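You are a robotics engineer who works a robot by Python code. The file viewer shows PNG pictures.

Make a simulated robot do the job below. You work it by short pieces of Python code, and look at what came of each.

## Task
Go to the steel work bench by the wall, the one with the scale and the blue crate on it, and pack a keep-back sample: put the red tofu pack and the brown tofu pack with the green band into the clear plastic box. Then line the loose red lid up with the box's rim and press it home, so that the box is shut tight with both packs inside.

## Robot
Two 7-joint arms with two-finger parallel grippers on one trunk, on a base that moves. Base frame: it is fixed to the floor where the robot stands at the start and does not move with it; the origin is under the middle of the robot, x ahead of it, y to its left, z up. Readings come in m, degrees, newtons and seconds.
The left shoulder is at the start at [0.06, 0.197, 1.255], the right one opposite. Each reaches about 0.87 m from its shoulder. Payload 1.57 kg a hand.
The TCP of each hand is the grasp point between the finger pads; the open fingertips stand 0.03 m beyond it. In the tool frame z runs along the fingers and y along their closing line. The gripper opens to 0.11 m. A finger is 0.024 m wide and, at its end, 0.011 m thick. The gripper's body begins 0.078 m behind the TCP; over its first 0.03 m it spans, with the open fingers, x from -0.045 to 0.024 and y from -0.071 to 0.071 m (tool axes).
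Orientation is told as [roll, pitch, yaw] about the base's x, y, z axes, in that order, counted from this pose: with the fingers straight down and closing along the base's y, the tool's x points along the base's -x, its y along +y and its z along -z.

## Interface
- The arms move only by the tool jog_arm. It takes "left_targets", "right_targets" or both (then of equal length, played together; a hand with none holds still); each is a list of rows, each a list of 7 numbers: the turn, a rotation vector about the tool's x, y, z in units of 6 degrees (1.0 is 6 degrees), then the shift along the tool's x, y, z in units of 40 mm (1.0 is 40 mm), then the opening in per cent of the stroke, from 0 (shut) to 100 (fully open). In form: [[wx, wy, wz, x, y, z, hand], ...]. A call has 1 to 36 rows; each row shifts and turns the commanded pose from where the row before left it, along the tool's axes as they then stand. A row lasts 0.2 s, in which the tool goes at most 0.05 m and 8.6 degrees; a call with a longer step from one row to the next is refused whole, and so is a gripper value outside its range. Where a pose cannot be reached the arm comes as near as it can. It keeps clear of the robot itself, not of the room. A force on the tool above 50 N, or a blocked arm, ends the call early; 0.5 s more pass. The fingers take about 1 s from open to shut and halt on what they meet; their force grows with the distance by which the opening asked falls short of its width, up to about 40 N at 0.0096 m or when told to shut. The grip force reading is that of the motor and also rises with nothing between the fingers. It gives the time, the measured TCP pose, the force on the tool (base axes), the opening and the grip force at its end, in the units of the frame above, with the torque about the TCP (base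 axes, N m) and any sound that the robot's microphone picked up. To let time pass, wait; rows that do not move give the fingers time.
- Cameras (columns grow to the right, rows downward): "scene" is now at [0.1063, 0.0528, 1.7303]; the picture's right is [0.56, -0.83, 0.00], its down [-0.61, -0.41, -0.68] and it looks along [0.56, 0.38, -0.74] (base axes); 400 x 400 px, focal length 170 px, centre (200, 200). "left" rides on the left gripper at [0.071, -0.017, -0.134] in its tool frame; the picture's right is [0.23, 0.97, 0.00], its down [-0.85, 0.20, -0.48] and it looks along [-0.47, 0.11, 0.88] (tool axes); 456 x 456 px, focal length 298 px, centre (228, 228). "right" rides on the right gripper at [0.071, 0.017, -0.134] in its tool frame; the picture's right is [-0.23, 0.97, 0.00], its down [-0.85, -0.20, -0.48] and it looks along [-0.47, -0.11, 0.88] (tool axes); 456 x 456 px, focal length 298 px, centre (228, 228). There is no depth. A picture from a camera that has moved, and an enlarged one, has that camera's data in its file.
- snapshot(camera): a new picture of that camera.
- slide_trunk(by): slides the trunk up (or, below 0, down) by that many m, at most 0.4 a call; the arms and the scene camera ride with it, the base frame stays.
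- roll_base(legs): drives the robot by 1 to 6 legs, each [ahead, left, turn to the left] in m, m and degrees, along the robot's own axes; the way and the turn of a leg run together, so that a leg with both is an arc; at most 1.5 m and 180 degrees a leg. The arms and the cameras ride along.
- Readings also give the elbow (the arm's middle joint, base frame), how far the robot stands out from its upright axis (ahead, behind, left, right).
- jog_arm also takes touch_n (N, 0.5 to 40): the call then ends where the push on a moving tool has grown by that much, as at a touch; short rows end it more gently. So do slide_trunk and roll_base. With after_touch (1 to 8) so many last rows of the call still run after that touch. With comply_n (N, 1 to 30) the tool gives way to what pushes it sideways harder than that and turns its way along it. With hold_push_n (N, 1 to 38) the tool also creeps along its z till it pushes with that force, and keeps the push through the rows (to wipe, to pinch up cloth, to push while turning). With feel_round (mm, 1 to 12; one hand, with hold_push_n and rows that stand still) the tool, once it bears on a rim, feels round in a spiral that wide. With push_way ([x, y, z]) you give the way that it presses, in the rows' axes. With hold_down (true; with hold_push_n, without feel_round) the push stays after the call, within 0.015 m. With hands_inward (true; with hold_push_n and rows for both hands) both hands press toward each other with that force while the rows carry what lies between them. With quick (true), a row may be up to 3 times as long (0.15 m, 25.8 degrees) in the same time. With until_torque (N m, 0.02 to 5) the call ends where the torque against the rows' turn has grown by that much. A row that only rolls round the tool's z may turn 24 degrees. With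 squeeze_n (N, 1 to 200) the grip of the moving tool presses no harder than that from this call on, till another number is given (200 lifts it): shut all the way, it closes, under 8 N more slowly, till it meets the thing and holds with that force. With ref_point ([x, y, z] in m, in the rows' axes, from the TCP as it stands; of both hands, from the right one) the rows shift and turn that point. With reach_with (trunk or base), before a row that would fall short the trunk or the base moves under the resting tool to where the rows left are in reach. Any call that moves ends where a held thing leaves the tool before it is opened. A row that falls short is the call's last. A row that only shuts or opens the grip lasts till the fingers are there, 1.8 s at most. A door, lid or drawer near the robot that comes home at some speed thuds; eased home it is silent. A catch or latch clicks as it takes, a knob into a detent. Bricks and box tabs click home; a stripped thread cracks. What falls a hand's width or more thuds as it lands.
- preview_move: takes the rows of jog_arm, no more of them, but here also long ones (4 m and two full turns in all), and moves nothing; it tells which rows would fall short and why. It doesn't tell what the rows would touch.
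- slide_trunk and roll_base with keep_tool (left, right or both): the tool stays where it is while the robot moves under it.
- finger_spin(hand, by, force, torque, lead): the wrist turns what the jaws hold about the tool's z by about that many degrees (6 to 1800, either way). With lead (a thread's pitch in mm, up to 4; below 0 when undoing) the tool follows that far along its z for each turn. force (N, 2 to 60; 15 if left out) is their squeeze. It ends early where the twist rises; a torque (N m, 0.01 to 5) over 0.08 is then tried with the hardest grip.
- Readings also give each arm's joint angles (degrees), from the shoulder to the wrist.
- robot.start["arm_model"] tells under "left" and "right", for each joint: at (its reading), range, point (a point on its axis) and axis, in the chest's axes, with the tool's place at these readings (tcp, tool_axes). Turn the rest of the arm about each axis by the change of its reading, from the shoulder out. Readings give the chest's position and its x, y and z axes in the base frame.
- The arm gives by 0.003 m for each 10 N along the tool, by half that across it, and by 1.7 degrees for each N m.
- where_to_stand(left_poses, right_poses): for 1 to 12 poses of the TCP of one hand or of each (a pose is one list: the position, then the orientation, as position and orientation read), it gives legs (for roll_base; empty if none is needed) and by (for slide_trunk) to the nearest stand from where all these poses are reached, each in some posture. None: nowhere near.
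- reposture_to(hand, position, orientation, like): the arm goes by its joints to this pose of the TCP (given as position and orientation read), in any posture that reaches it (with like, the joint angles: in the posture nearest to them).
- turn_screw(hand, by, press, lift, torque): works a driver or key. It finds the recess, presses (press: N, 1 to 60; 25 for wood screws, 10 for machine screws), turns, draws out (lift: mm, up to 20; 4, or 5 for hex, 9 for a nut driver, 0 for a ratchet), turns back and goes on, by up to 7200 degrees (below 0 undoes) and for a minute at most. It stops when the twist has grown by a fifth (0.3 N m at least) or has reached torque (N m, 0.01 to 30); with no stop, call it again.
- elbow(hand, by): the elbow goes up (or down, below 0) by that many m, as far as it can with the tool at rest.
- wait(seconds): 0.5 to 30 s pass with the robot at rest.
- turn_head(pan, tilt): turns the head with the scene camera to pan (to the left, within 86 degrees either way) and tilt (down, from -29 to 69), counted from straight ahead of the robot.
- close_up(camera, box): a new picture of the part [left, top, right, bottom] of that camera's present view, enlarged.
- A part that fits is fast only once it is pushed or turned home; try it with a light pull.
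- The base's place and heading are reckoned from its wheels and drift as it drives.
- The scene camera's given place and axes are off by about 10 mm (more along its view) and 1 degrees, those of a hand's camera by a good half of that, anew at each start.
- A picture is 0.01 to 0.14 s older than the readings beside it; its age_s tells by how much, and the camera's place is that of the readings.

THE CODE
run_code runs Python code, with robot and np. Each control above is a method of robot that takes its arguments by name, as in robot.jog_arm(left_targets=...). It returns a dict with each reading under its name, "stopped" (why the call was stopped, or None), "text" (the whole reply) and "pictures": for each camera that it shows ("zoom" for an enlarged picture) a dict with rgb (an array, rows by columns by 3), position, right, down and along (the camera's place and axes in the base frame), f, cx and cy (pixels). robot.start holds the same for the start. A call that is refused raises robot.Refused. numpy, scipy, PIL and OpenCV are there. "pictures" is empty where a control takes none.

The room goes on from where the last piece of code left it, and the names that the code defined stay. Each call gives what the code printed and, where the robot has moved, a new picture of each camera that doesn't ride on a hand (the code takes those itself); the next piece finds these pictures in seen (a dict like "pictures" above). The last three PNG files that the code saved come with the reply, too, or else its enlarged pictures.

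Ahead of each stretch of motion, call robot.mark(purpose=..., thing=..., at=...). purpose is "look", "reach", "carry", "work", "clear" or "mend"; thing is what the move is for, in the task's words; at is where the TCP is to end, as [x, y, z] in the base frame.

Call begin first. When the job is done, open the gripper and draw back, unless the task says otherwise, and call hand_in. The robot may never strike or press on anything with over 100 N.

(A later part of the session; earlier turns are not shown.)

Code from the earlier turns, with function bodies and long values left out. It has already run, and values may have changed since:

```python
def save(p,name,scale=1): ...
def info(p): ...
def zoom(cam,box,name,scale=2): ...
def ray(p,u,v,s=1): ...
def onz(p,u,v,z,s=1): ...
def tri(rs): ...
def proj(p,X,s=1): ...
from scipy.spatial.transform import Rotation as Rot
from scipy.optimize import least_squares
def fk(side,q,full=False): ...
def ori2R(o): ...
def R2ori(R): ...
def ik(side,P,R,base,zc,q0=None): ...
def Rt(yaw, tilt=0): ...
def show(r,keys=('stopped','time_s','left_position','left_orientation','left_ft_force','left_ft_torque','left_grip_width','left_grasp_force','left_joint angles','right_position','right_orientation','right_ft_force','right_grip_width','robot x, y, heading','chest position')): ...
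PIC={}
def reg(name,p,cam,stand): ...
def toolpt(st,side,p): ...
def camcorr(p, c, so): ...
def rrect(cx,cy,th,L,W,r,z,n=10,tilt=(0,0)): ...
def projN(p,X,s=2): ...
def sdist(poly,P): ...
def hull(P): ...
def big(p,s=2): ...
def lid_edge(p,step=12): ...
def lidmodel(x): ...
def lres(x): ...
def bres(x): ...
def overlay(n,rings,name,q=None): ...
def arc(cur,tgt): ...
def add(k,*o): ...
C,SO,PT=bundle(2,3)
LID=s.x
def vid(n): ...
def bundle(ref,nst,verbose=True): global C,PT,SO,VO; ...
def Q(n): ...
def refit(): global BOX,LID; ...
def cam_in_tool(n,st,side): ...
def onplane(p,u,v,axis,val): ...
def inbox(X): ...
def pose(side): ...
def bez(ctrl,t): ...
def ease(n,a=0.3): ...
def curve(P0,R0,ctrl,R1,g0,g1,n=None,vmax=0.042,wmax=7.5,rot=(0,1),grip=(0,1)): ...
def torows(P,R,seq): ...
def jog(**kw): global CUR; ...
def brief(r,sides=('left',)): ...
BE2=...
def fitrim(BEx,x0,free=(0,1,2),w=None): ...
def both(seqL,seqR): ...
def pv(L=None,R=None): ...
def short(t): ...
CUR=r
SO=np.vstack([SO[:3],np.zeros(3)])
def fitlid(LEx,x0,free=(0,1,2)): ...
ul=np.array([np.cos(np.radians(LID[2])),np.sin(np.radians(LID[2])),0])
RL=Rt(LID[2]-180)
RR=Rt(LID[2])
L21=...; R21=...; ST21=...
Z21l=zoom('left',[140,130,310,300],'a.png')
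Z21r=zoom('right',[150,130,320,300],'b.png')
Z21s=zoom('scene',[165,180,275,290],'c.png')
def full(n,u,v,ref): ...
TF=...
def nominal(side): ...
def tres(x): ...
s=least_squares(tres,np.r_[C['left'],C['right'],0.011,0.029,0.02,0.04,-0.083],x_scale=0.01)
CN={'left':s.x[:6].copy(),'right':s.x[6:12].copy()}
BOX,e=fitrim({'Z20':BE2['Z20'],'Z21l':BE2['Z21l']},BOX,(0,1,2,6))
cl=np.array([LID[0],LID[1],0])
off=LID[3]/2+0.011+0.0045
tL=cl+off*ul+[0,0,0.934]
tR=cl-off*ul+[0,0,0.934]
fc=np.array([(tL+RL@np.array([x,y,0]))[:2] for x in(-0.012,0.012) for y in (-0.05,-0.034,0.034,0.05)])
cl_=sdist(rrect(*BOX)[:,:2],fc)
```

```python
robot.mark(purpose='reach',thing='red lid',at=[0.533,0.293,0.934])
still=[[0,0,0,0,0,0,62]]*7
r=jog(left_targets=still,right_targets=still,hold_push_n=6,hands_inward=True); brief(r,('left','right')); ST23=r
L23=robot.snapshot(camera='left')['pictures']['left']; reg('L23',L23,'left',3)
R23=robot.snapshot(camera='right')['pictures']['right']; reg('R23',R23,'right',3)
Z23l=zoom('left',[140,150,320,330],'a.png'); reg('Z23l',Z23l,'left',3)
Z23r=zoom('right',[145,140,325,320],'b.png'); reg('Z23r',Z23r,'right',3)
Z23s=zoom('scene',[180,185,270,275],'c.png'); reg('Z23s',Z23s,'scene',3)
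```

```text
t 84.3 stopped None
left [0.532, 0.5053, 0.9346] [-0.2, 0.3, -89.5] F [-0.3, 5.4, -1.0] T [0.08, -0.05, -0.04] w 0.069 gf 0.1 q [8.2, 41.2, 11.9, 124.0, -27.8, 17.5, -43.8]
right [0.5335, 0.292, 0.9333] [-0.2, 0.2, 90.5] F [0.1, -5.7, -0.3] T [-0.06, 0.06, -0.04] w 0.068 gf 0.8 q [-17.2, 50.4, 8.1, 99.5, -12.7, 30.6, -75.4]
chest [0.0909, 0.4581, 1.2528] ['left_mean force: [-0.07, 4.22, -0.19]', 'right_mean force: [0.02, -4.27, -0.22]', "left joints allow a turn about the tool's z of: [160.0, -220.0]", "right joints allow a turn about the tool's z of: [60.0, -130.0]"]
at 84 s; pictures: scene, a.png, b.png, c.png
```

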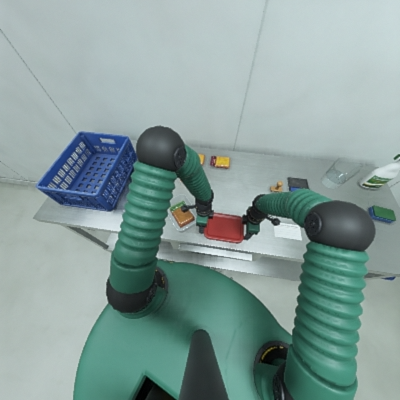

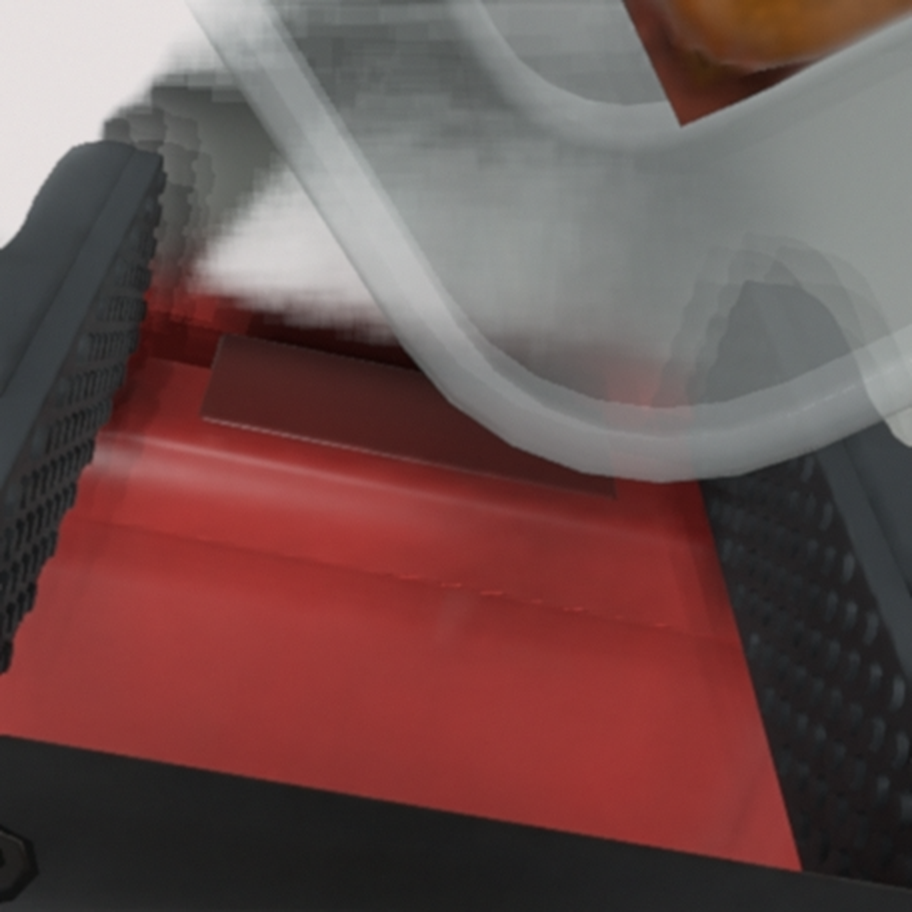

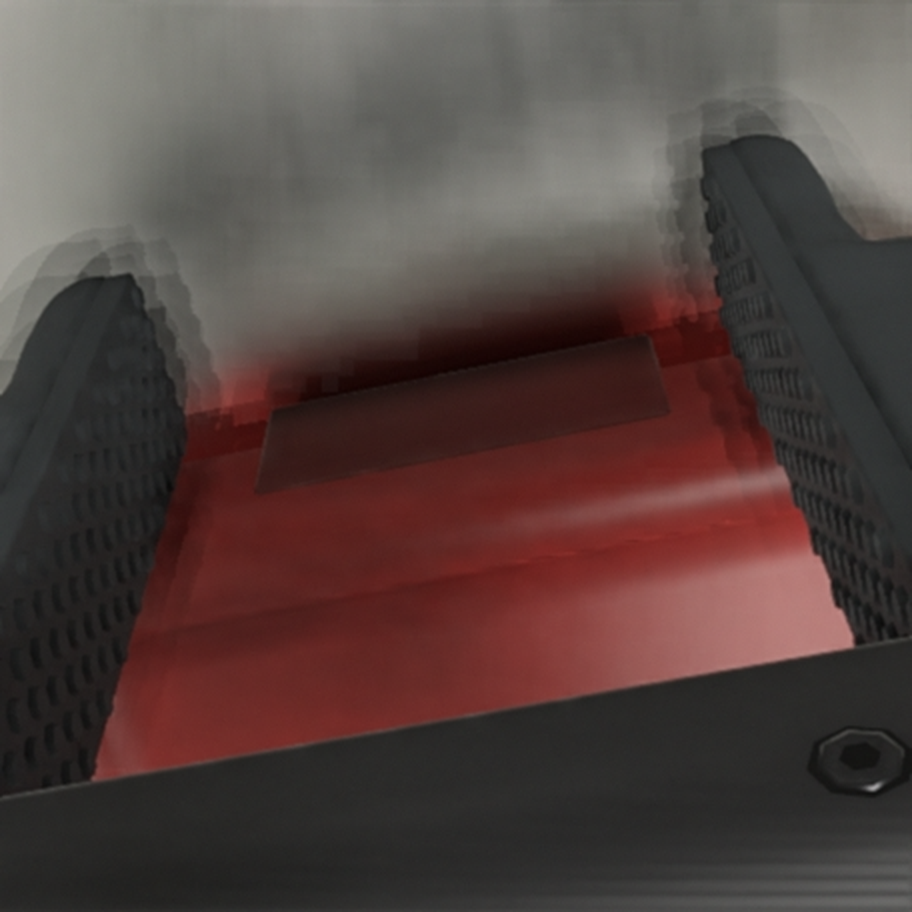

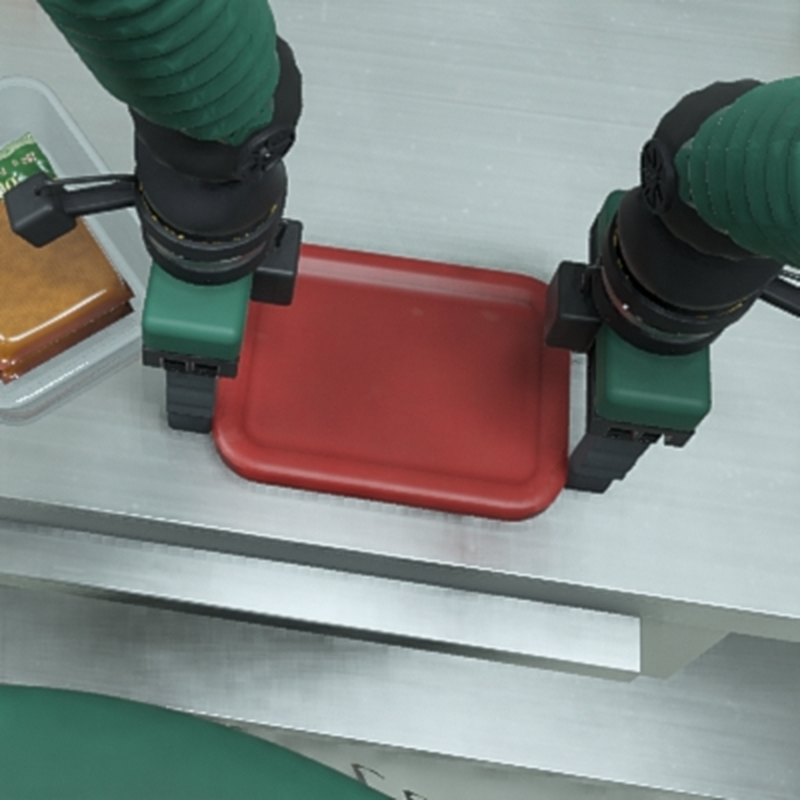

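```python
def rigid(path):
    # path: list of (shift xyz, yaw deg) about the middle between the TCPs
    PL,R_L=pose('left'); PR,R_R=pose('right'); m=(PL+PR)/2; sL=[];sR=[]
    for d,a in path:
        Z=Rot.from_euler('z',a,degrees=True).as_matrix()
        sL.append((m+d+Z@(PL-m),Z@R_L,62)); sR.append((m+d+Z@(PR-m),Z@R_R,62))
    return both(sL,sR)
robot.mark(purpose='carry',thing='red lid',at=[0.485,0.542,0.985])
path=[(np.array([0,0,0.075*s_]),0) for s_ in ease(8)]
r=jog(**rigid(path),hold_push_n=6,hands_inward=True); brief(r,('left','right')); ST24=r
Z24l=zoom('left',[140,150,320,330],'a.png'); reg('Z24l',Z24l,'left',3)
Z24r=zoom('right',[145,140,325,320],'b.png'); reg('Z24r',Z24r,'right',3)
Z24s=zoom('scene',[165,185,275,295],'c.png'); reg('Z24s',Z24s,'scene',3)
```

```text
t 86.3 stopped None
left [0.5323, 0.5036, 1.0094] [-0.2, 0.3, -89.6] F [-0.7, 6.9, -0.4] T [0.08, 0.03, -0.09] w 0.069 gf 0.2 q [15.8, 29.1, 20.8, 125.7, -21.6, 28.8, -49.7]
right [0.5314, 0.2914, 1.0087] [-0.3, 0.2, 90.4] F [1.1, -5.6, -0.6] T [-0.03, -0.01, -0.03] w 0.068 gf 0.2 q [-15.1, 40.2, 10.7, 101.4, -11.3, 39.0, -76.5]
chest [0.0906, 0.4582, 1.2528] ["left joints allow a turn about the tool's z of: [160.0, -220.0]", "right joints allow a turn about the tool's z of: [70.0, -130.0]"]
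at 86 s; pictures: scene, a.png, b.png, c.png
```

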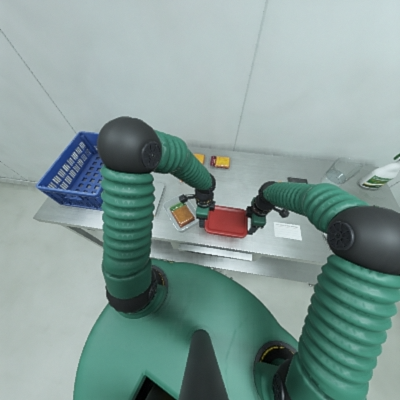

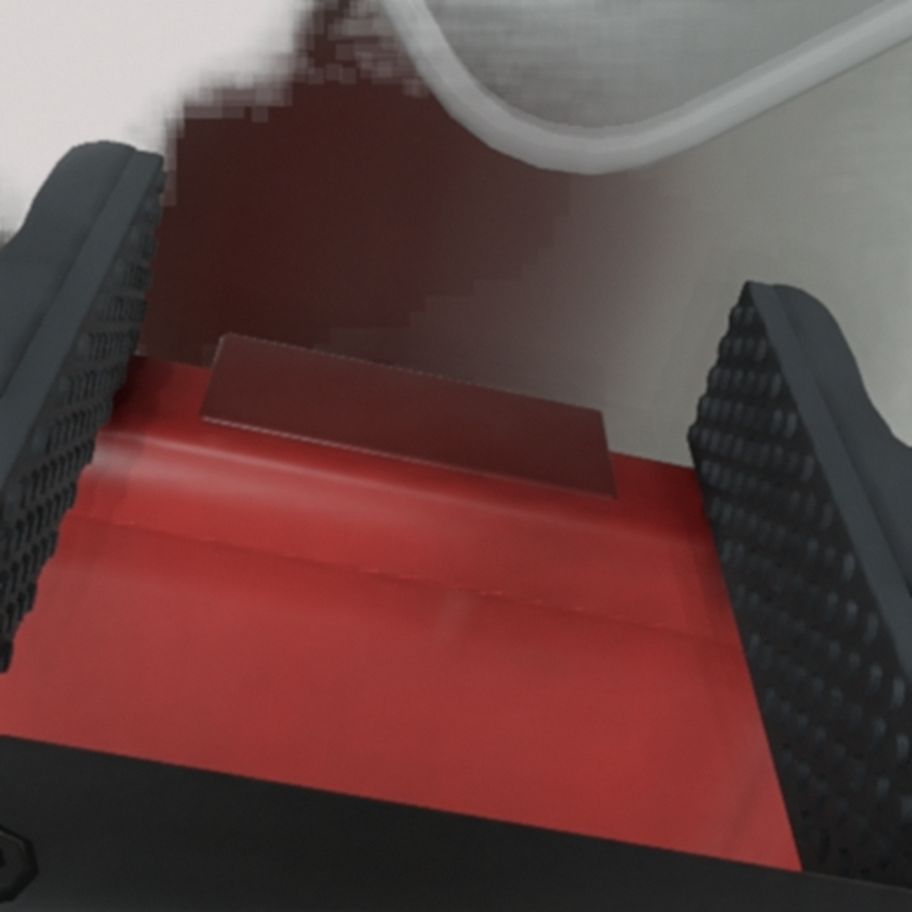

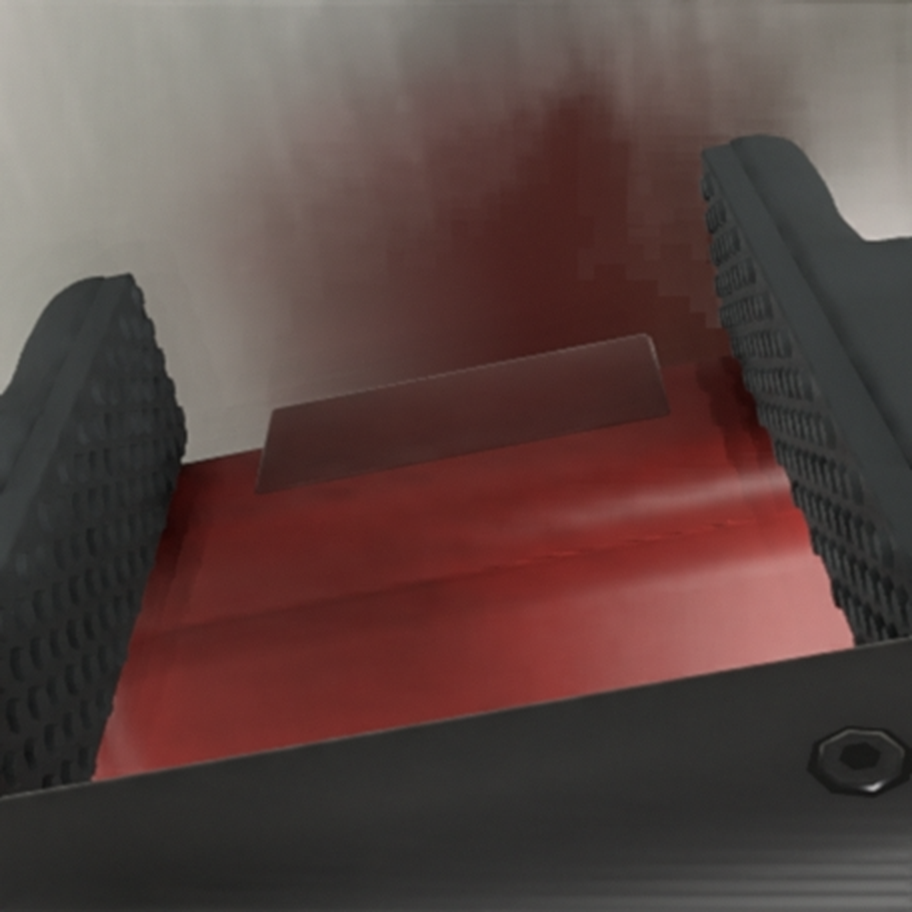

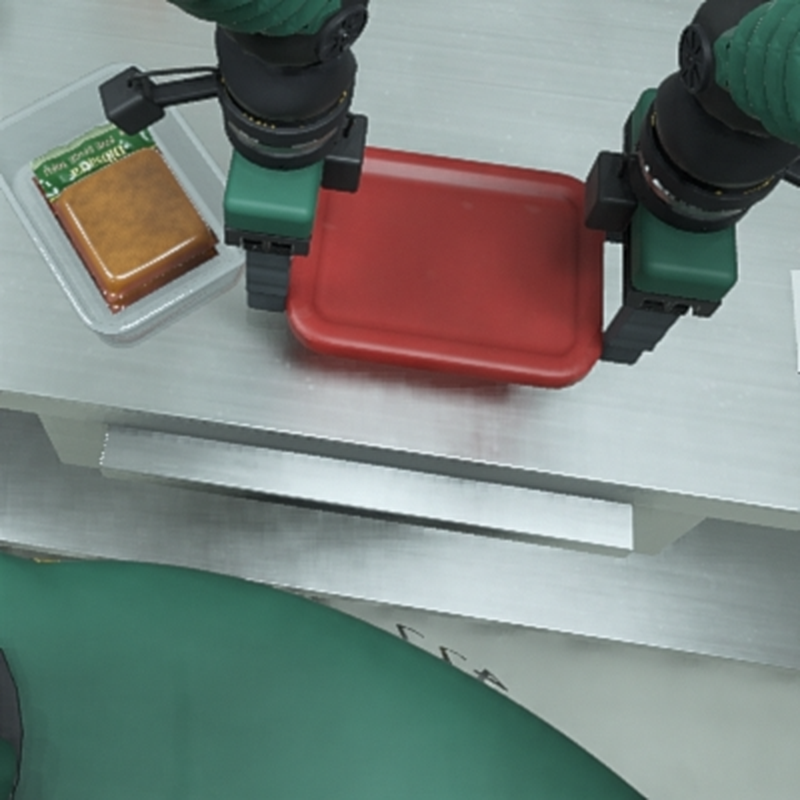

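```python
def toolcam(p,side,st):
    q=camcorr(p,C[side],np.zeros(3)); R=ori2R(st[side+'_orientation']); P=np.array(st[side+'_position'])
    return dict(q,position=R.T@(q['position']-P),right=R.T@q['right'],down=R.T@q['down'],along=R.T@q['along'])
TAB={}
for side,p,pts in (('left',Z24l,[(222,334),(601,411),(201,417),(616,498),(170,360),(660,461)]),('right',Z24r,[(272,410),(651,334),(256,492),(669,412),(220,457),(700,362)])):
    T=toolcam(p,side,ST24); X=np.array([onplane(T,u,v,0,-0.0115) for u,v in pts]); print(side,X); TAB[side]=X[:4].mean(0)
def lidpose(st):
    a=toolpt(st,'left',TAB['left']); b=toolpt(st,'right',TAB['right']); d=a-b
    return (a+b)/2,np.degrees(np.arctan2(d[1],d[0])),np.linalg.norm(d),d[2]
c0,h0,l0,dz=lidpose(ST24); print(c0,h0,l0,dz)
goal=np.array([0.5633,0.614,c0[2]-0.003]); gh=42.4
PL,_=pose('left'); PR,_=pose('right'); m=(PL+PR)/2
Z=Rot.from_euler('z',gh-h0,degrees=True).as_matrix(); D=goal-(m+Z@(c0-m)); print(D,gh-h0)
path=[(D*s_+[0,0,0.014*np.sin(np.pi*s_)],(gh-h0)*s_) for s_ in ease(16)]
kw=rigid(path); print(robot.preview_move(**kw)['text'])
```

```text
left [[-0.0115 -0.0239  0.0375]
 [-0.0115  0.0252  0.0375]
 [-0.0115 -0.0235  0.0166]
 [-0.0115  0.0251  0.0168]
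 [-0.0115 -0.0289  0.0283]
 [-0.0115  0.0318  0.0276]]
right [[-0.0115 -0.0254  0.0346]
 [-0.0115  0.0232  0.0344]
 [-0.0115 -0.0255  0.0144]
 [-0.0115  0.0225  0.0141]
 [-0.0115 -0.0311  0.0247]
 [-0.0115  0.0277  0.0245]]
[0.5329 0.3975 0.9833] 89.9207785862238 0.18943371840005474 -0.002071470716546453
[ 0.0307  0.2172 -0.003 ] -47.520778586223805
every row is in reach
at 86 s; pictures: scene
```

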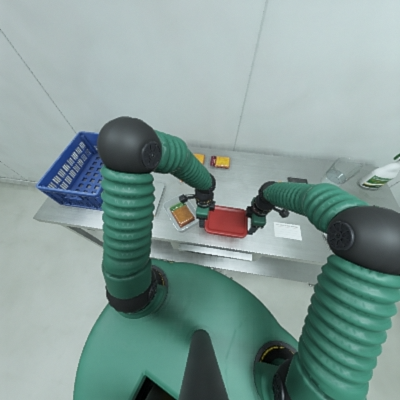

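```python
robot.mark(purpose='carry',thing='red lid',at=[0.485,0.542,0.985])
r=jog(**kw,hold_push_n=6,hands_inward=True); brief(r,('left','right')); ST25=r; print(lidpose(r))
Z25l=zoom('left',[70,90,390,410],'a.png'); reg('Z25l',Z25l,'left',3)
Z25r=zoom('right',[70,80,390,400],'b.png'); reg('Z25r',Z25r,'right',3)
Z25s=zoom('scene',[135,165,235,265],'c.png'); reg('Z25s',Z25s,'scene',3)
```

```text
t 89.5 stopped stopped in row 9 (right hand): the arm was blocked (upper arm on the robot's body); the commanded pose is now the measured one
left [0.5771, 0.5852, 1.0209] [-0.1, -0.3, -107.6] F [-0.4, 0.4, 0.4] T [0.03, -0.01, 0.03] w 0.069 gf 0.0 q [34.5, 31.0, 26.5, 120.3, -24.0, 33.7, -80.5]
right [0.5117, 0.3772, 1.0207] [0.1, 0.4, 71.9] F [0.2, -0.9, -0.2] T [0.02, 0.02, 0.06] w 0.0679 gf 0.1 q [-29.2, 37.9, 7.0, 102.2, -7.0, 40.5, -50.1]
chest [0.0903, 0.4592, 1.2532] ["left joints allow a turn about the tool's z of: [120.0, -310.0]", "right joints allow a turn about the tool's z of: [0.0, -160.0]", 'the right upper arm leant on something, up to 61 N', 'hardest press of base, trunk or arm so far: 59 N', 'stops so far: 1', "stopped in row 9 (right hand): the arm was blocked (upper arm on the robot's body); the commanded pose is now the measured one"]
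(array([0.5453, 0.4807, 0.995 ]), np.float64(72.76206388834903), np.float64(0.19509734500743559), np.float64(-0.0024008283331076186))
at 89 s; hardest press of base, trunk or arm so far: 59 N; pictures: scene, a.png, b.png, c.png
```

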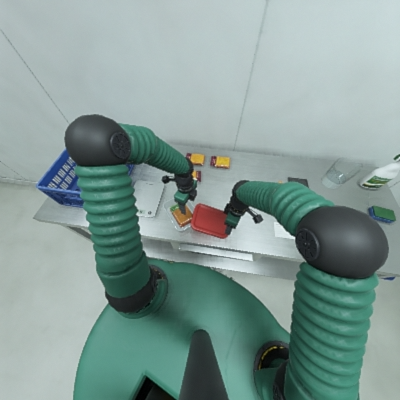

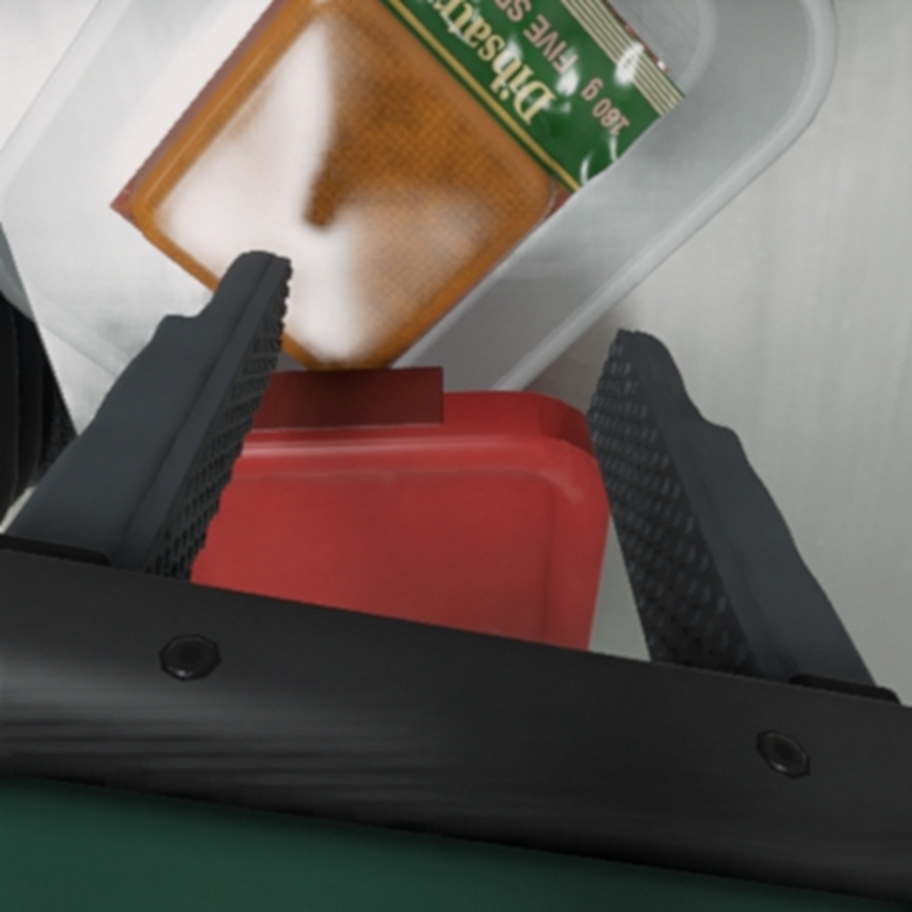

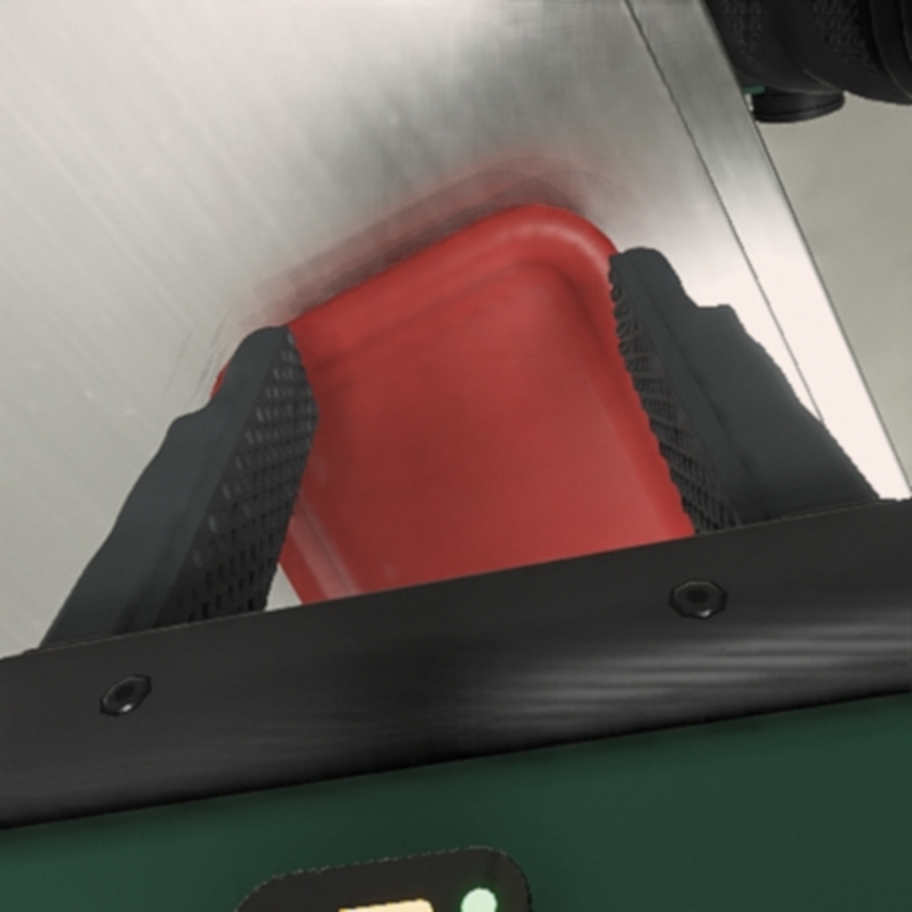

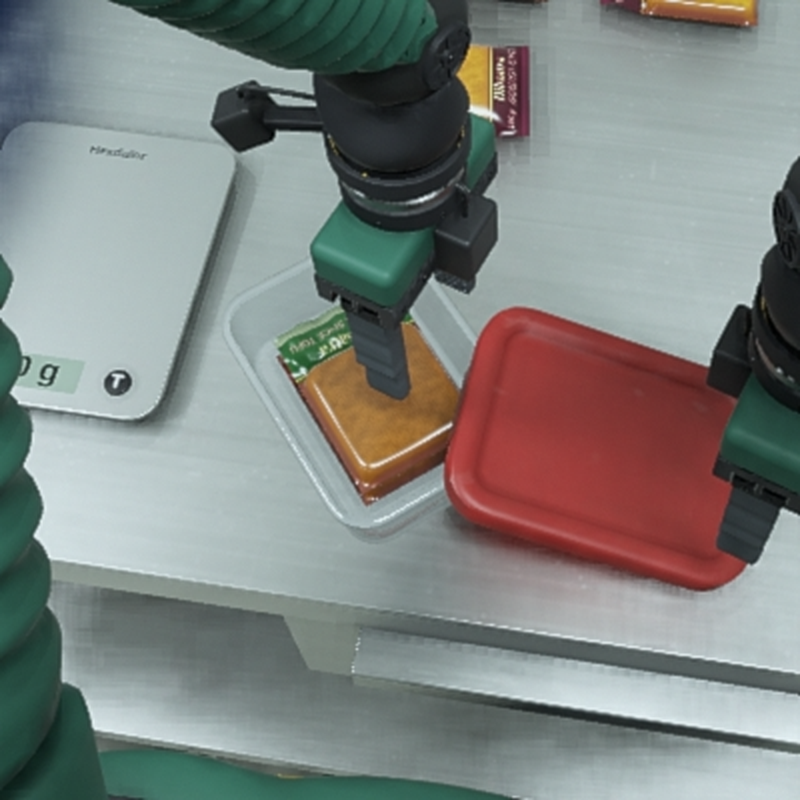

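```python
L25=robot.snapshot(camera='left')['pictures']['left']; reg('L25',L25,'left',3); overlay('L25',[rrect(*BOX)],'a.png')
Z25t=zoom('scene',[178,185,248,255],'b.png'); reg('Z25t',Z25t,'scene',3)
Z25u=zoom('scene',[200,200,400,400],'c.png')
print(CUR['right_elbow'],CUR['left_elbow'])
```

```text
[0.2988, 0.2958, 1.4778] [0.3902, 0.6589, 1.5071]
at 89 s; hardest press of base, trunk or arm so far: 59 N; pictures: a.png, b.png, c.png
```

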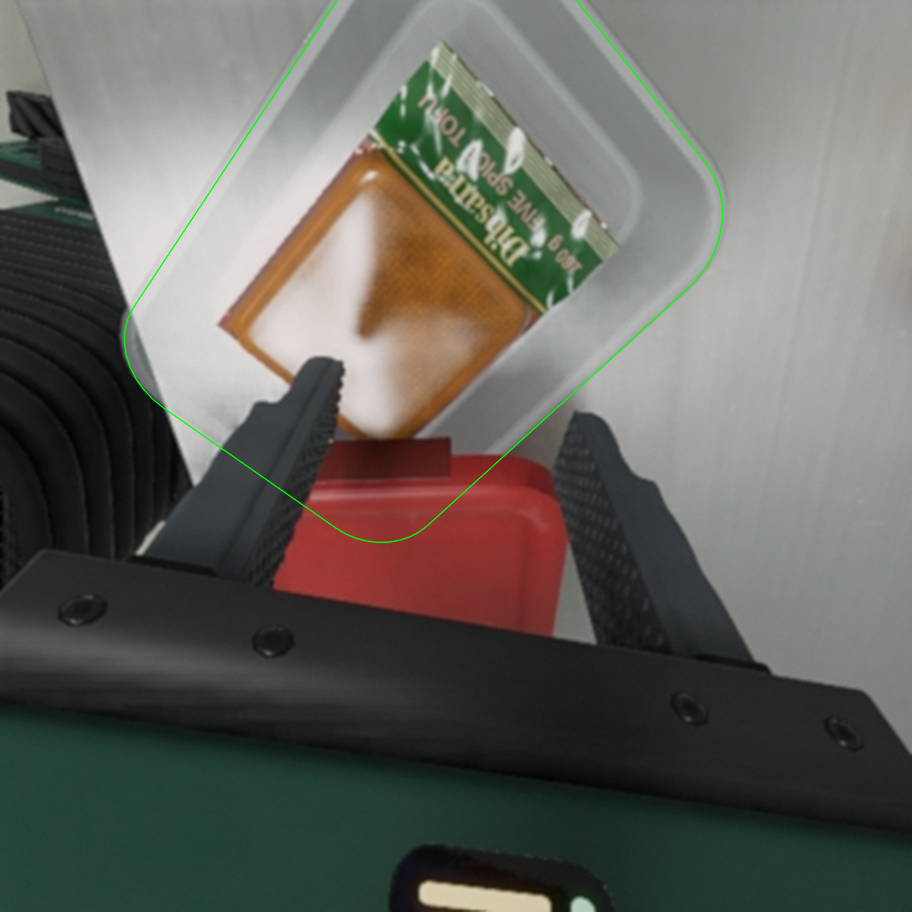

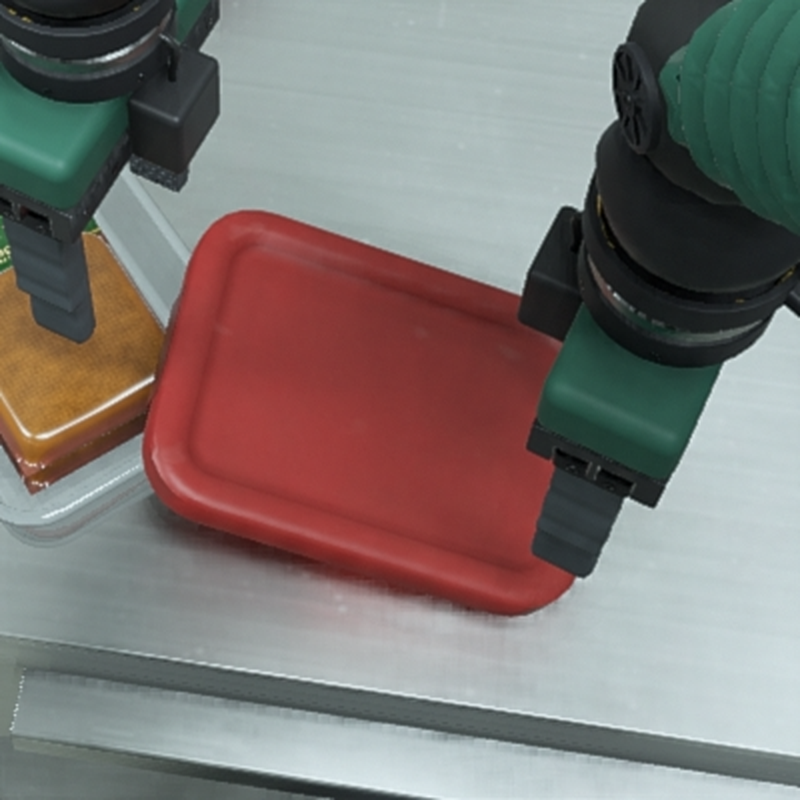

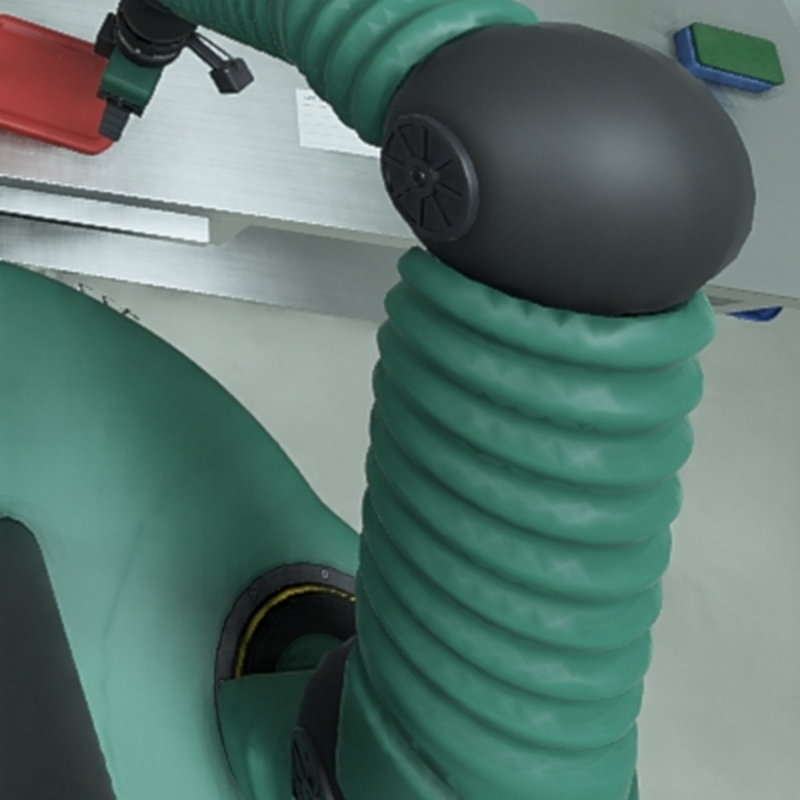

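```python
LL,LW,LR=0.189,0.138,0.0296
LM=np.vstack([rrect(0,0,0,LL,LW,LR,0.0),rrect(0,0,0,LL,LW,LR,0.017),rrect(0,0,0,LL-0.006,LW-0.006,LR-0.003,0.020)])
def lidR(x): return Rot.from_euler('ZYX',x[3:6],degrees=True).as_matrix()
def lidX(x,P): return np.array(P)@lidR(x).T+x[:3]
SIL={'Z25l':[(470,392),(520,392),(560,400),(585,418),(608,520),(600,590),(590,645)],
     'Z25r':[(295,320),(400,264),(470,225),(510,208),(545,205),(580,216),(605,240),(212,392),(280,560),(300,600)],
     'Z25t':[(250,210),(215,222),(190,265),(147,420),(146,470),(165,505),(200,524),(350,570),(480,608),(520,615),(555,603),(330,233),(500,290)]}
PTS=[('Z25l',443,367,[0.0947,-0.0245,-0.0095]),('Z25l',443,424,[0.0947,-0.0245,0.011])]
def l6(x):
    M=lidX(x,LM); out=[]
    for n,P in SIL.items():
        q=Q(n); d=np.linalg.norm(q['position']-x[:3]); out+=list(sdist(hull(projN(q,M)),np.array(P,float))/(2*q['f'])*d*1000*(0.35 if n.endswith('t') else 1))
    for n,u,v,X in PTS:
        q=Q(n); Xw=lidX(x,X); out+=list((proj(q,Xw,2)-[u,v])/(2*q['f'])*np.linalg.norm(q['position']-Xw)*1000)
    low=lidX(x,[[-0.0947,0.0245,-0.0095],[-0.0947,-0.0245,-0.0095]])[:,2]; out+=list((low-0.8985)*1000*0.5)
    return np.array(out)
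s=least_squares(l6,[0.535,0.445,0.94,82,-17,0],loss='soft_l1',f_scale=0.7,x_scale=[.01,.01,.01,1,1,1]); LP=s.x; print(LP,s.fun.round(1))
print('upper tab',lidX(LP,[[0.0947,0.0245,-0.0095],[0.0947,-0.0245,-0.0095]]),'upper skirt',lidX(LP,[[0.0945,0.04,0],[0.0945,-0.04,0],[0.0945,0,0.02]]),'lower skirt',lidX(LP,[[-0.0945,0.04,0],[-0.0945,-0.04,0],[-0.0945,0,0.02]]))
M=lidX(LP,LM); overlay('Z25l',[M[:40],M[80:],rrect(*BOX)],'a.png'); overlay('Z25r',[M[:40],M[80:]],'b.png'); overlay('Z25t',[M[:40],M[80:],rrect(*BOX)],'c.png')
def follow(side,q,poses,base,zc=1.253):
    Rb_=Rot.from_euler('z',base[2],degrees=True).as_matrix(); q=np.array(q,float); out=[]
    for P,R in poses:
        Pc=Rb_.T@(np.array(P)-[base[0],base[1],zc]); Rc=Rb_.T@R
        for it in range(8):
            p,A=fk(side,q); e=np.r_[Pc-p,Rot.from_matrix(Rc@A.T).as_rotvec()*0.3]; J=np.zeros((6,7))
            for j in range(7):
                dq=q.copy(); dq[j]+=0.01; p2,A2=fk(side,dq); J[:,j]=np.r_[p2-p,Rot.from_matrix(A2@A.T).as_rotvec()*0.3]/np.radians(0.01)
            q=q+np.degrees(J.T@np.linalg.solve(J@J.T+1e-4*np.eye(6),e))
        out.append(q.copy())
    return np.array(out)
def interp(a,b,side,n=8):
    P0,P1=np.array(a[side+'_position']),np.array(b[side+'_position']); R0,R1=ori2R(a[side+'_orientation']),ori2R(b[side+'_orientation']); rv=Rot.from_matrix(R0.T@R1).as_rotvec()
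    return [(P0+(P1-P0)*t,R0@Rot.from_rotvec(rv*t).as_matrix()) for t in np.linspace(0,1,n)]
for side in('left','right'):
    print(side,follow(side,ST24[side+'_joint angles'],interp(ST24,ST25,side),(0.0905,0.458,-18.5))[-1].round(1),ST25[side+'_joint angles'])
```

```text
[  0.5433   0.468    0.9332  86.9142 -16.6197   1.2472] [-0.2 -0.3  0.4 -0.2 -0.5  0.9  0.8 -1.  -0.5  0.3  0.3  0.1 -0.5 -2.1
 -0.3 -1.4 -0.7 -0.7 -0.6 -0.8 -0.6 -0.3  0.6  0.9  0.6  0.1  0.4  1.
 -0.7 -0.5 -0.7 -0.1 -0.4 -0.2 -0.5 -1. ]
upper tab [[0.5236 0.5625 0.9517]
 [0.5726 0.5602 0.9507]] upper skirt [[0.5082 0.5603 0.9611]
 [0.5881 0.5565 0.9594]
 [0.5483 0.5527 0.9794]] lower skirt [[0.4985 0.3795 0.907 ]
 [0.5784 0.3757 0.9054]
 [0.5385 0.3719 0.9254]]
left [ 35.3  31.6  26.6 119.8 -24.2  34.  -80.8] [34.5, 31.0, 26.5, 120.3, -24.0, 33.7, -80.5]
right [-30.   38.6   6.6 101.1  -6.7  41.1 -50.2] [-29.2, 37.9, 7.0, 102.2, -7.0, 40.5, -50.1]
at 89 s; hardest press of base, trunk or arm so far: 59 N; pictures: a.png, b.png, c.png
```

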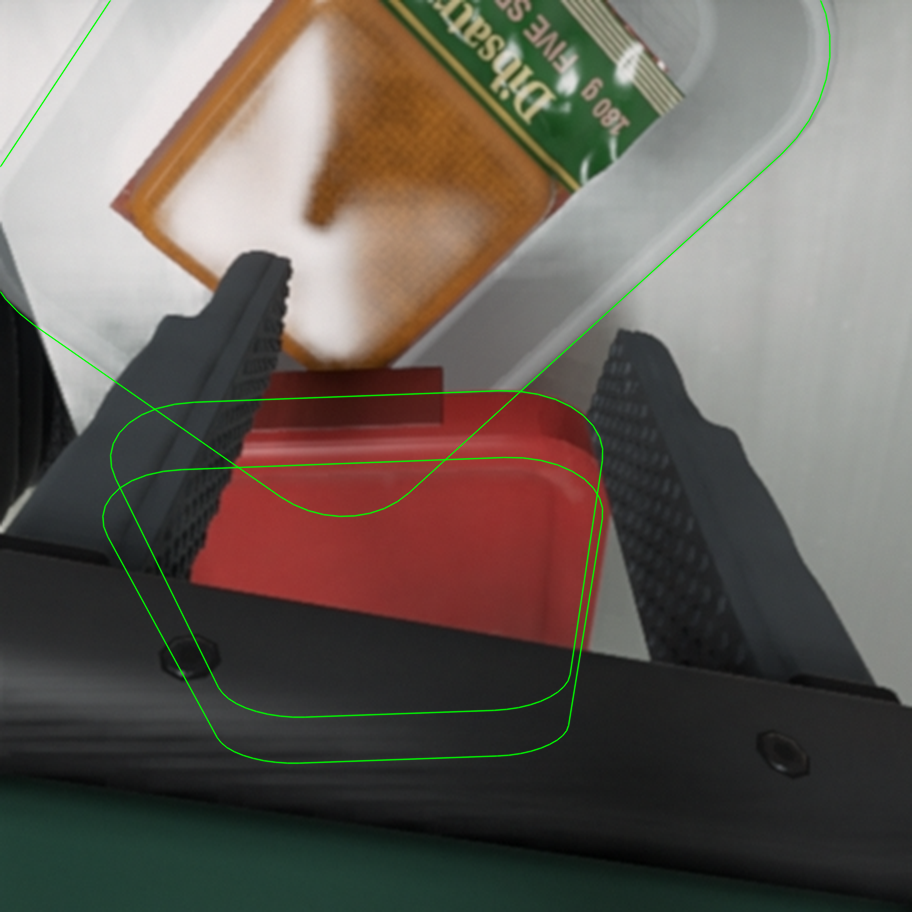

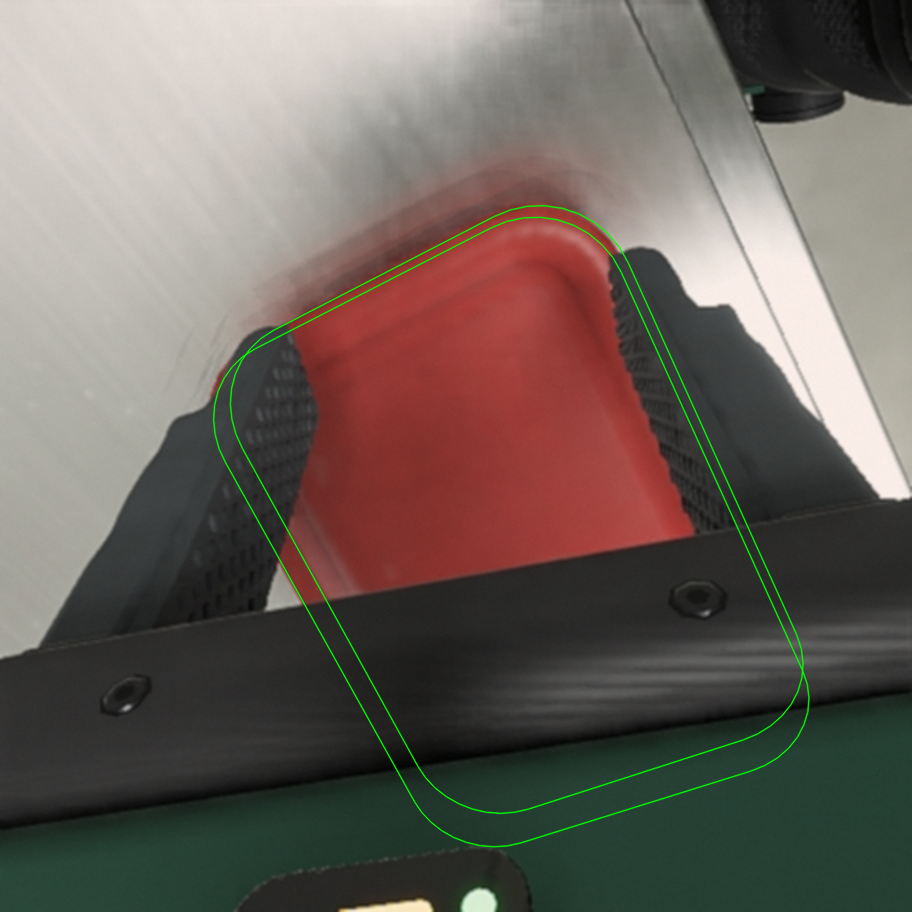

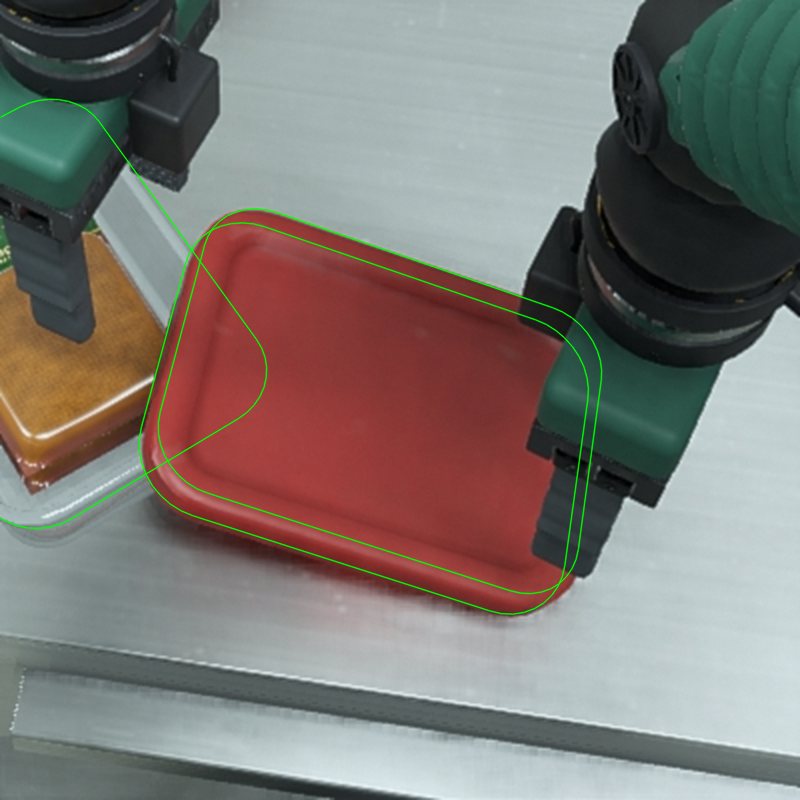

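```python
HL=np.array([[1,0,0],[0,-1,0],[0,0,-1.]]); HR=np.array([[-1,0,0],[0,1,0],[0,0,-1.]])   # tool axes in the lid's frame
def hands(x,gap=0.0,tipL=0.003,tipR=0.005,up=0.0):
    Rl=lidR(x); a=LL/2+0.012+gap
    return (lidX(x,[a,0,tipL+0.03+up]),Rl@HL),(lidX(x,[-a,0,tipR+0.03+up]),Rl@HR)
LP0=LP.copy(); LP0[5]=0.6
END=np.array([0.5633,0.614,0.975,42.4,0,0])
def lidpath(n=12):
    mid=np.array([LP0[0],LP0[1]+0.005,0.99,LP0[3],0,0])
    return [LP0+(mid-LP0)*t for t in np.linspace(0,1,5)]+[mid+(END-mid)*t for t in np.linspace(0,1,n)[1:]]+[END-[0,0,0.03,0,0,0]]
def sim(base,swingR=0,swingL=0,verbose=True):
    b0=np.array([0.0903,0.4592,-18.5]); res={}
    for i,side in enumerate(('left','right')):
        q=np.array(CUR[side+'_joint angles']); P,R=pose(side)
        for t in np.linspace(0,1,5)[1:]: q=follow(side,q,[(P,R)],b0+(np.array(base)-b0)*t)[-1]
        qk=q.copy()
        P1,R1=hands(LP0,0.005)[i]; rv=Rot.from_matrix(R.T@R1).as_rotvec()
        q=follow(side,q,[(P+(P1-P)*t,R@Rot.from_rotvec(rv*t).as_matrix()) for t in np.linspace(0,1,5)],base)[-1]
        sw=swingL if side=='left' else swingR
        for k in range(int(sw/5)): q[0]+=5; q=follow(side,q,[(P1,R1)],base)[-1]
        Qs=follow(side,q,[hands(x)[i] for x in lidpath()],base); res[side]=Qs
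        if verbose: print('  ',side,'after drive',qk.round(),'pick',Qs[0].round(),'end',Qs[-1].round(),'min q1',Qs[:,0].min().round())
    return res
for base in [(0.09,0.66,-18.5),(0.09,0.72,-18.5),(0.09,0.62,-5),(0.09,0.76,-25),(0.05,0.70,-15)]:
    print(base); sim(base)
```

```text
(0.09, 0.66, -18.5)
   left after drive [  6.  40.  26. 103. -24.  42. -56.] pick [-15.  48.  15.  93. -28.  56. -29.] end [ 23.  49.  30.  99. -34.  41. -94.] min q1 -15.0
   right after drive [ -4.  37.   7. 104.  -7.  39. -76.] pick [  16.   58.   20.   89.   -2.   41. -107.] end [-31.  39.  -0. 110.   0.  31. -30.] min q1 -31.0
(0.09, 0.72, -18.5)
   left after drive [ -2.  45.  26.  93. -25.  47. -51.] pick [-21.  54.  16.  79. -27.  63. -27.] end [ 15.  52.  30.  93. -34.  45. -89.] min q1 -21.0
   right after drive [  4.  39.   6. 101.  -7.  41. -84.] pick [  21.   60.   19.   82.   -3.   47. -113.] end [-23.  39.  -0. 112.   0.  29. -38.] min q1 -23.0
(0.09, 0.62, -5)
   left after drive [ -2.  45.  29.  96. -28.  47. -59.] pick [-23.  51.  18.  87. -32.  59. -32.] end [ 13.  55.  33.  88. -37.  48. -98.] min q1 -23.0
   right after drive [  3.  30.   3. 117.  -4.  33. -74.] pick [  28.   51.   19.  105.    2.   31. -108.] end [-27.  36.  -3. 119.   4.  26. -26.] min q1 -28.0
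(0.09, 0.76, -25)
   left after drive [ -0.  45.  24.  92. -23.  47. -48.] pick [-18.  56.  15.  76. -25.  65. -26.] end [ 17.  51.  28.  94. -33.  43. -86.] min q1 -18.0
   right after drive [  2.  44.   8.  90.  -8.  46. -87.] pick [  15.   67.   20.   68.   -4.   55. -115.] end [-22.  41.   1. 107.  -2.  32. -43.] min q1 -22.0
(0.05, 0.7, -15)
   left after drive [ -2.  50.  27.  84. -25.  52. -57.] pick [-20.  59.  17.  70. -28.  67. -33.] end [ 13.  58.  31.  80. -34.  51. -95.] min q1 -20.0
   right after drive [  3.  42.   6.  95.  -6.  44. -81.] pick [  20.   63.   18.   77.   -2.   49. -111.] end [-22.  42.  -1. 105.   1.  33. -37.] min q1 -22.0
at 89 s; hardest press of base, trunk or arm so far: 59 N; pictures: none, as the robot has not moved
```

```python
robot.mark(purpose='mend',thing='red lid (make room at the right shoulder)',at=CUR['right_position'])
r=robot.elbow(hand='right',by=-0.04); CUR=r; brief(r,('left','right')); print(r['right_elbow'])
for base in [(0.09,0.64,-18.5),(0.09,0.67,-20)]:
    print(base); sim(base)
```

```text
t 90.9 stopped None
left [0.5762, 0.5864, 1.0201] [0.0, -0.3, -107.6] F [-0.1, 0.0, 0.1] T [0.03, 0.0, -0.01] w 0.069 gf 0.0 q [34.6, 31.0, 26.5, 120.3, -24.0, 33.7, -80.6]
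right [0.5113, 0.3767, 1.02] [0.1, 0.3, 71.8] F [-0.2, 0.2, -0.4] T [-0.02, 0.02, -0.02] w 0.0679 gf 0.2 q [0.7, 48.7, 48.0, 102.4, -46.3, 51.0, -21.1]
chest [0.0912, 0.4582, 1.2546] ['hardest press of base, trunk or arm so far: 59 N', 'stops so far: 1']
[0.3258, 0.1935, 1.441]
(0.09, 0.64, -18.5)
   left after drive [  8.  39.  26. 106. -24.  41. -58.] pick [-13.  46.  15.  97. -29.  54. -29.] end [ 25.  49.  29. 100. -34.  41. -96.] min q1 -13.0
   right after drive [ 25.  48.  48. 105. -47.  50. -44.] pick [ 34.  70.  52.  91. -46.  49. -76.] end [ -3.  48.  38. 109. -45.  40.   8.] min q1 -3.0
(0.09, 0.67, -20)
   left after drive [  6.  40.  26. 103. -24.  42. -55.] pick [-15.  48.  15.  92. -28.  56. -28.] end [ 23.  49.  29.  99. -34.  41. -93.] min q1 -15.0
   right after drive [ 26.  49.  48. 102. -47.  51. -48.] pick [ 35.  72.  53.  87. -46.  52. -80.] end [ -0.  47.  39. 109. -46.  40.   5.] min q1 -0.0
at 91 s; hardest press of base, trunk or arm so far: 59 N; pictures: scene
```

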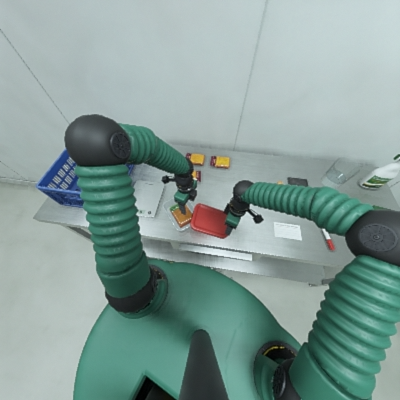

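```python
sim((0.09,0.60,-18.5))
cur=CUR['robot x, y, heading']; leg=arc(cur,(0.087,0.602,cur[2])); print(leg)
robot.mark(purpose='mend',thing='red lid (stand so that both arms have room)',at=CUR['right_position'])
r=robot.roll_base(legs=[leg],keep_tool='both'); CUR=r; ST26=r; brief(r,('left','right')); print(r['robot x, y, heading'])
SO=np.vstack([SO[:4],np.zeros(3)])
Z26l=zoom('left',[70,90,390,410],'a.png'); reg('Z26l',Z26l,'left',4)
Z26r=zoom('right',[70,80,390,400],'b.png'); reg('Z26r',Z26r,'right',4)
L26=robot.snapshot(camera='left')['pictures']['left']; reg('L26',L26,'left',4)
M=lidX(LP,LM); overlay('Z26l',[M[:40],M[80:],rrect(*BOX)],'a.png'); overlay('Z26r',[M[:40],M[80:]],'b.png'); save(L26,'c.png',2)
```

```text
left after drive [ 14.  36.  26. 111. -24.  38. -62.] pick [-10.  43.  14. 104. -30.  49. -31.] end [  30.   47.   29.  103.  -34.   39. -101.] min q1 -10.0
   right after drive [ 20.  47.  48. 106. -47.  49. -38.] pick [ 31.  69.  52.  94. -47.  46. -70.] end [ -9.  49.  39. 106. -45.  42.  13.] min q1 -9.0
[-0.04416952623439064, 0.13263910792910766, 0.0]
t 94.2 stopped None
left [0.5758, 0.5845, 1.0199] [-0.2, -0.2, -107.1] F [-0.4, 0.5, -0.5] T [0.01, -0.02, 0.01] w 0.069 gf 0.1 q [13.1, 36.0, 26.0, 110.8, -24.1, 38.6, -61.3]
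right [0.5117, 0.3768, 1.0203] [0.1, 0.3, 71.8] F [-0.6, -0.1, 1.0] T [0.01, -0.05, 0.01] w 0.0679 gf 0.0 q [20.3, 46.4, 48.1, 106.7, -46.2, 48.8, -38.3]
chest [0.0898, 0.5974, 1.2543] ['hardest press of base, trunk or arm so far: 59 N', 'stops so far: 1']
[0.0879, 0.5979, -18.2]
at 94 s; hardest press of base, trunk or arm so far: 59 N; pictures: scene, a.png, b.png, c.png
```

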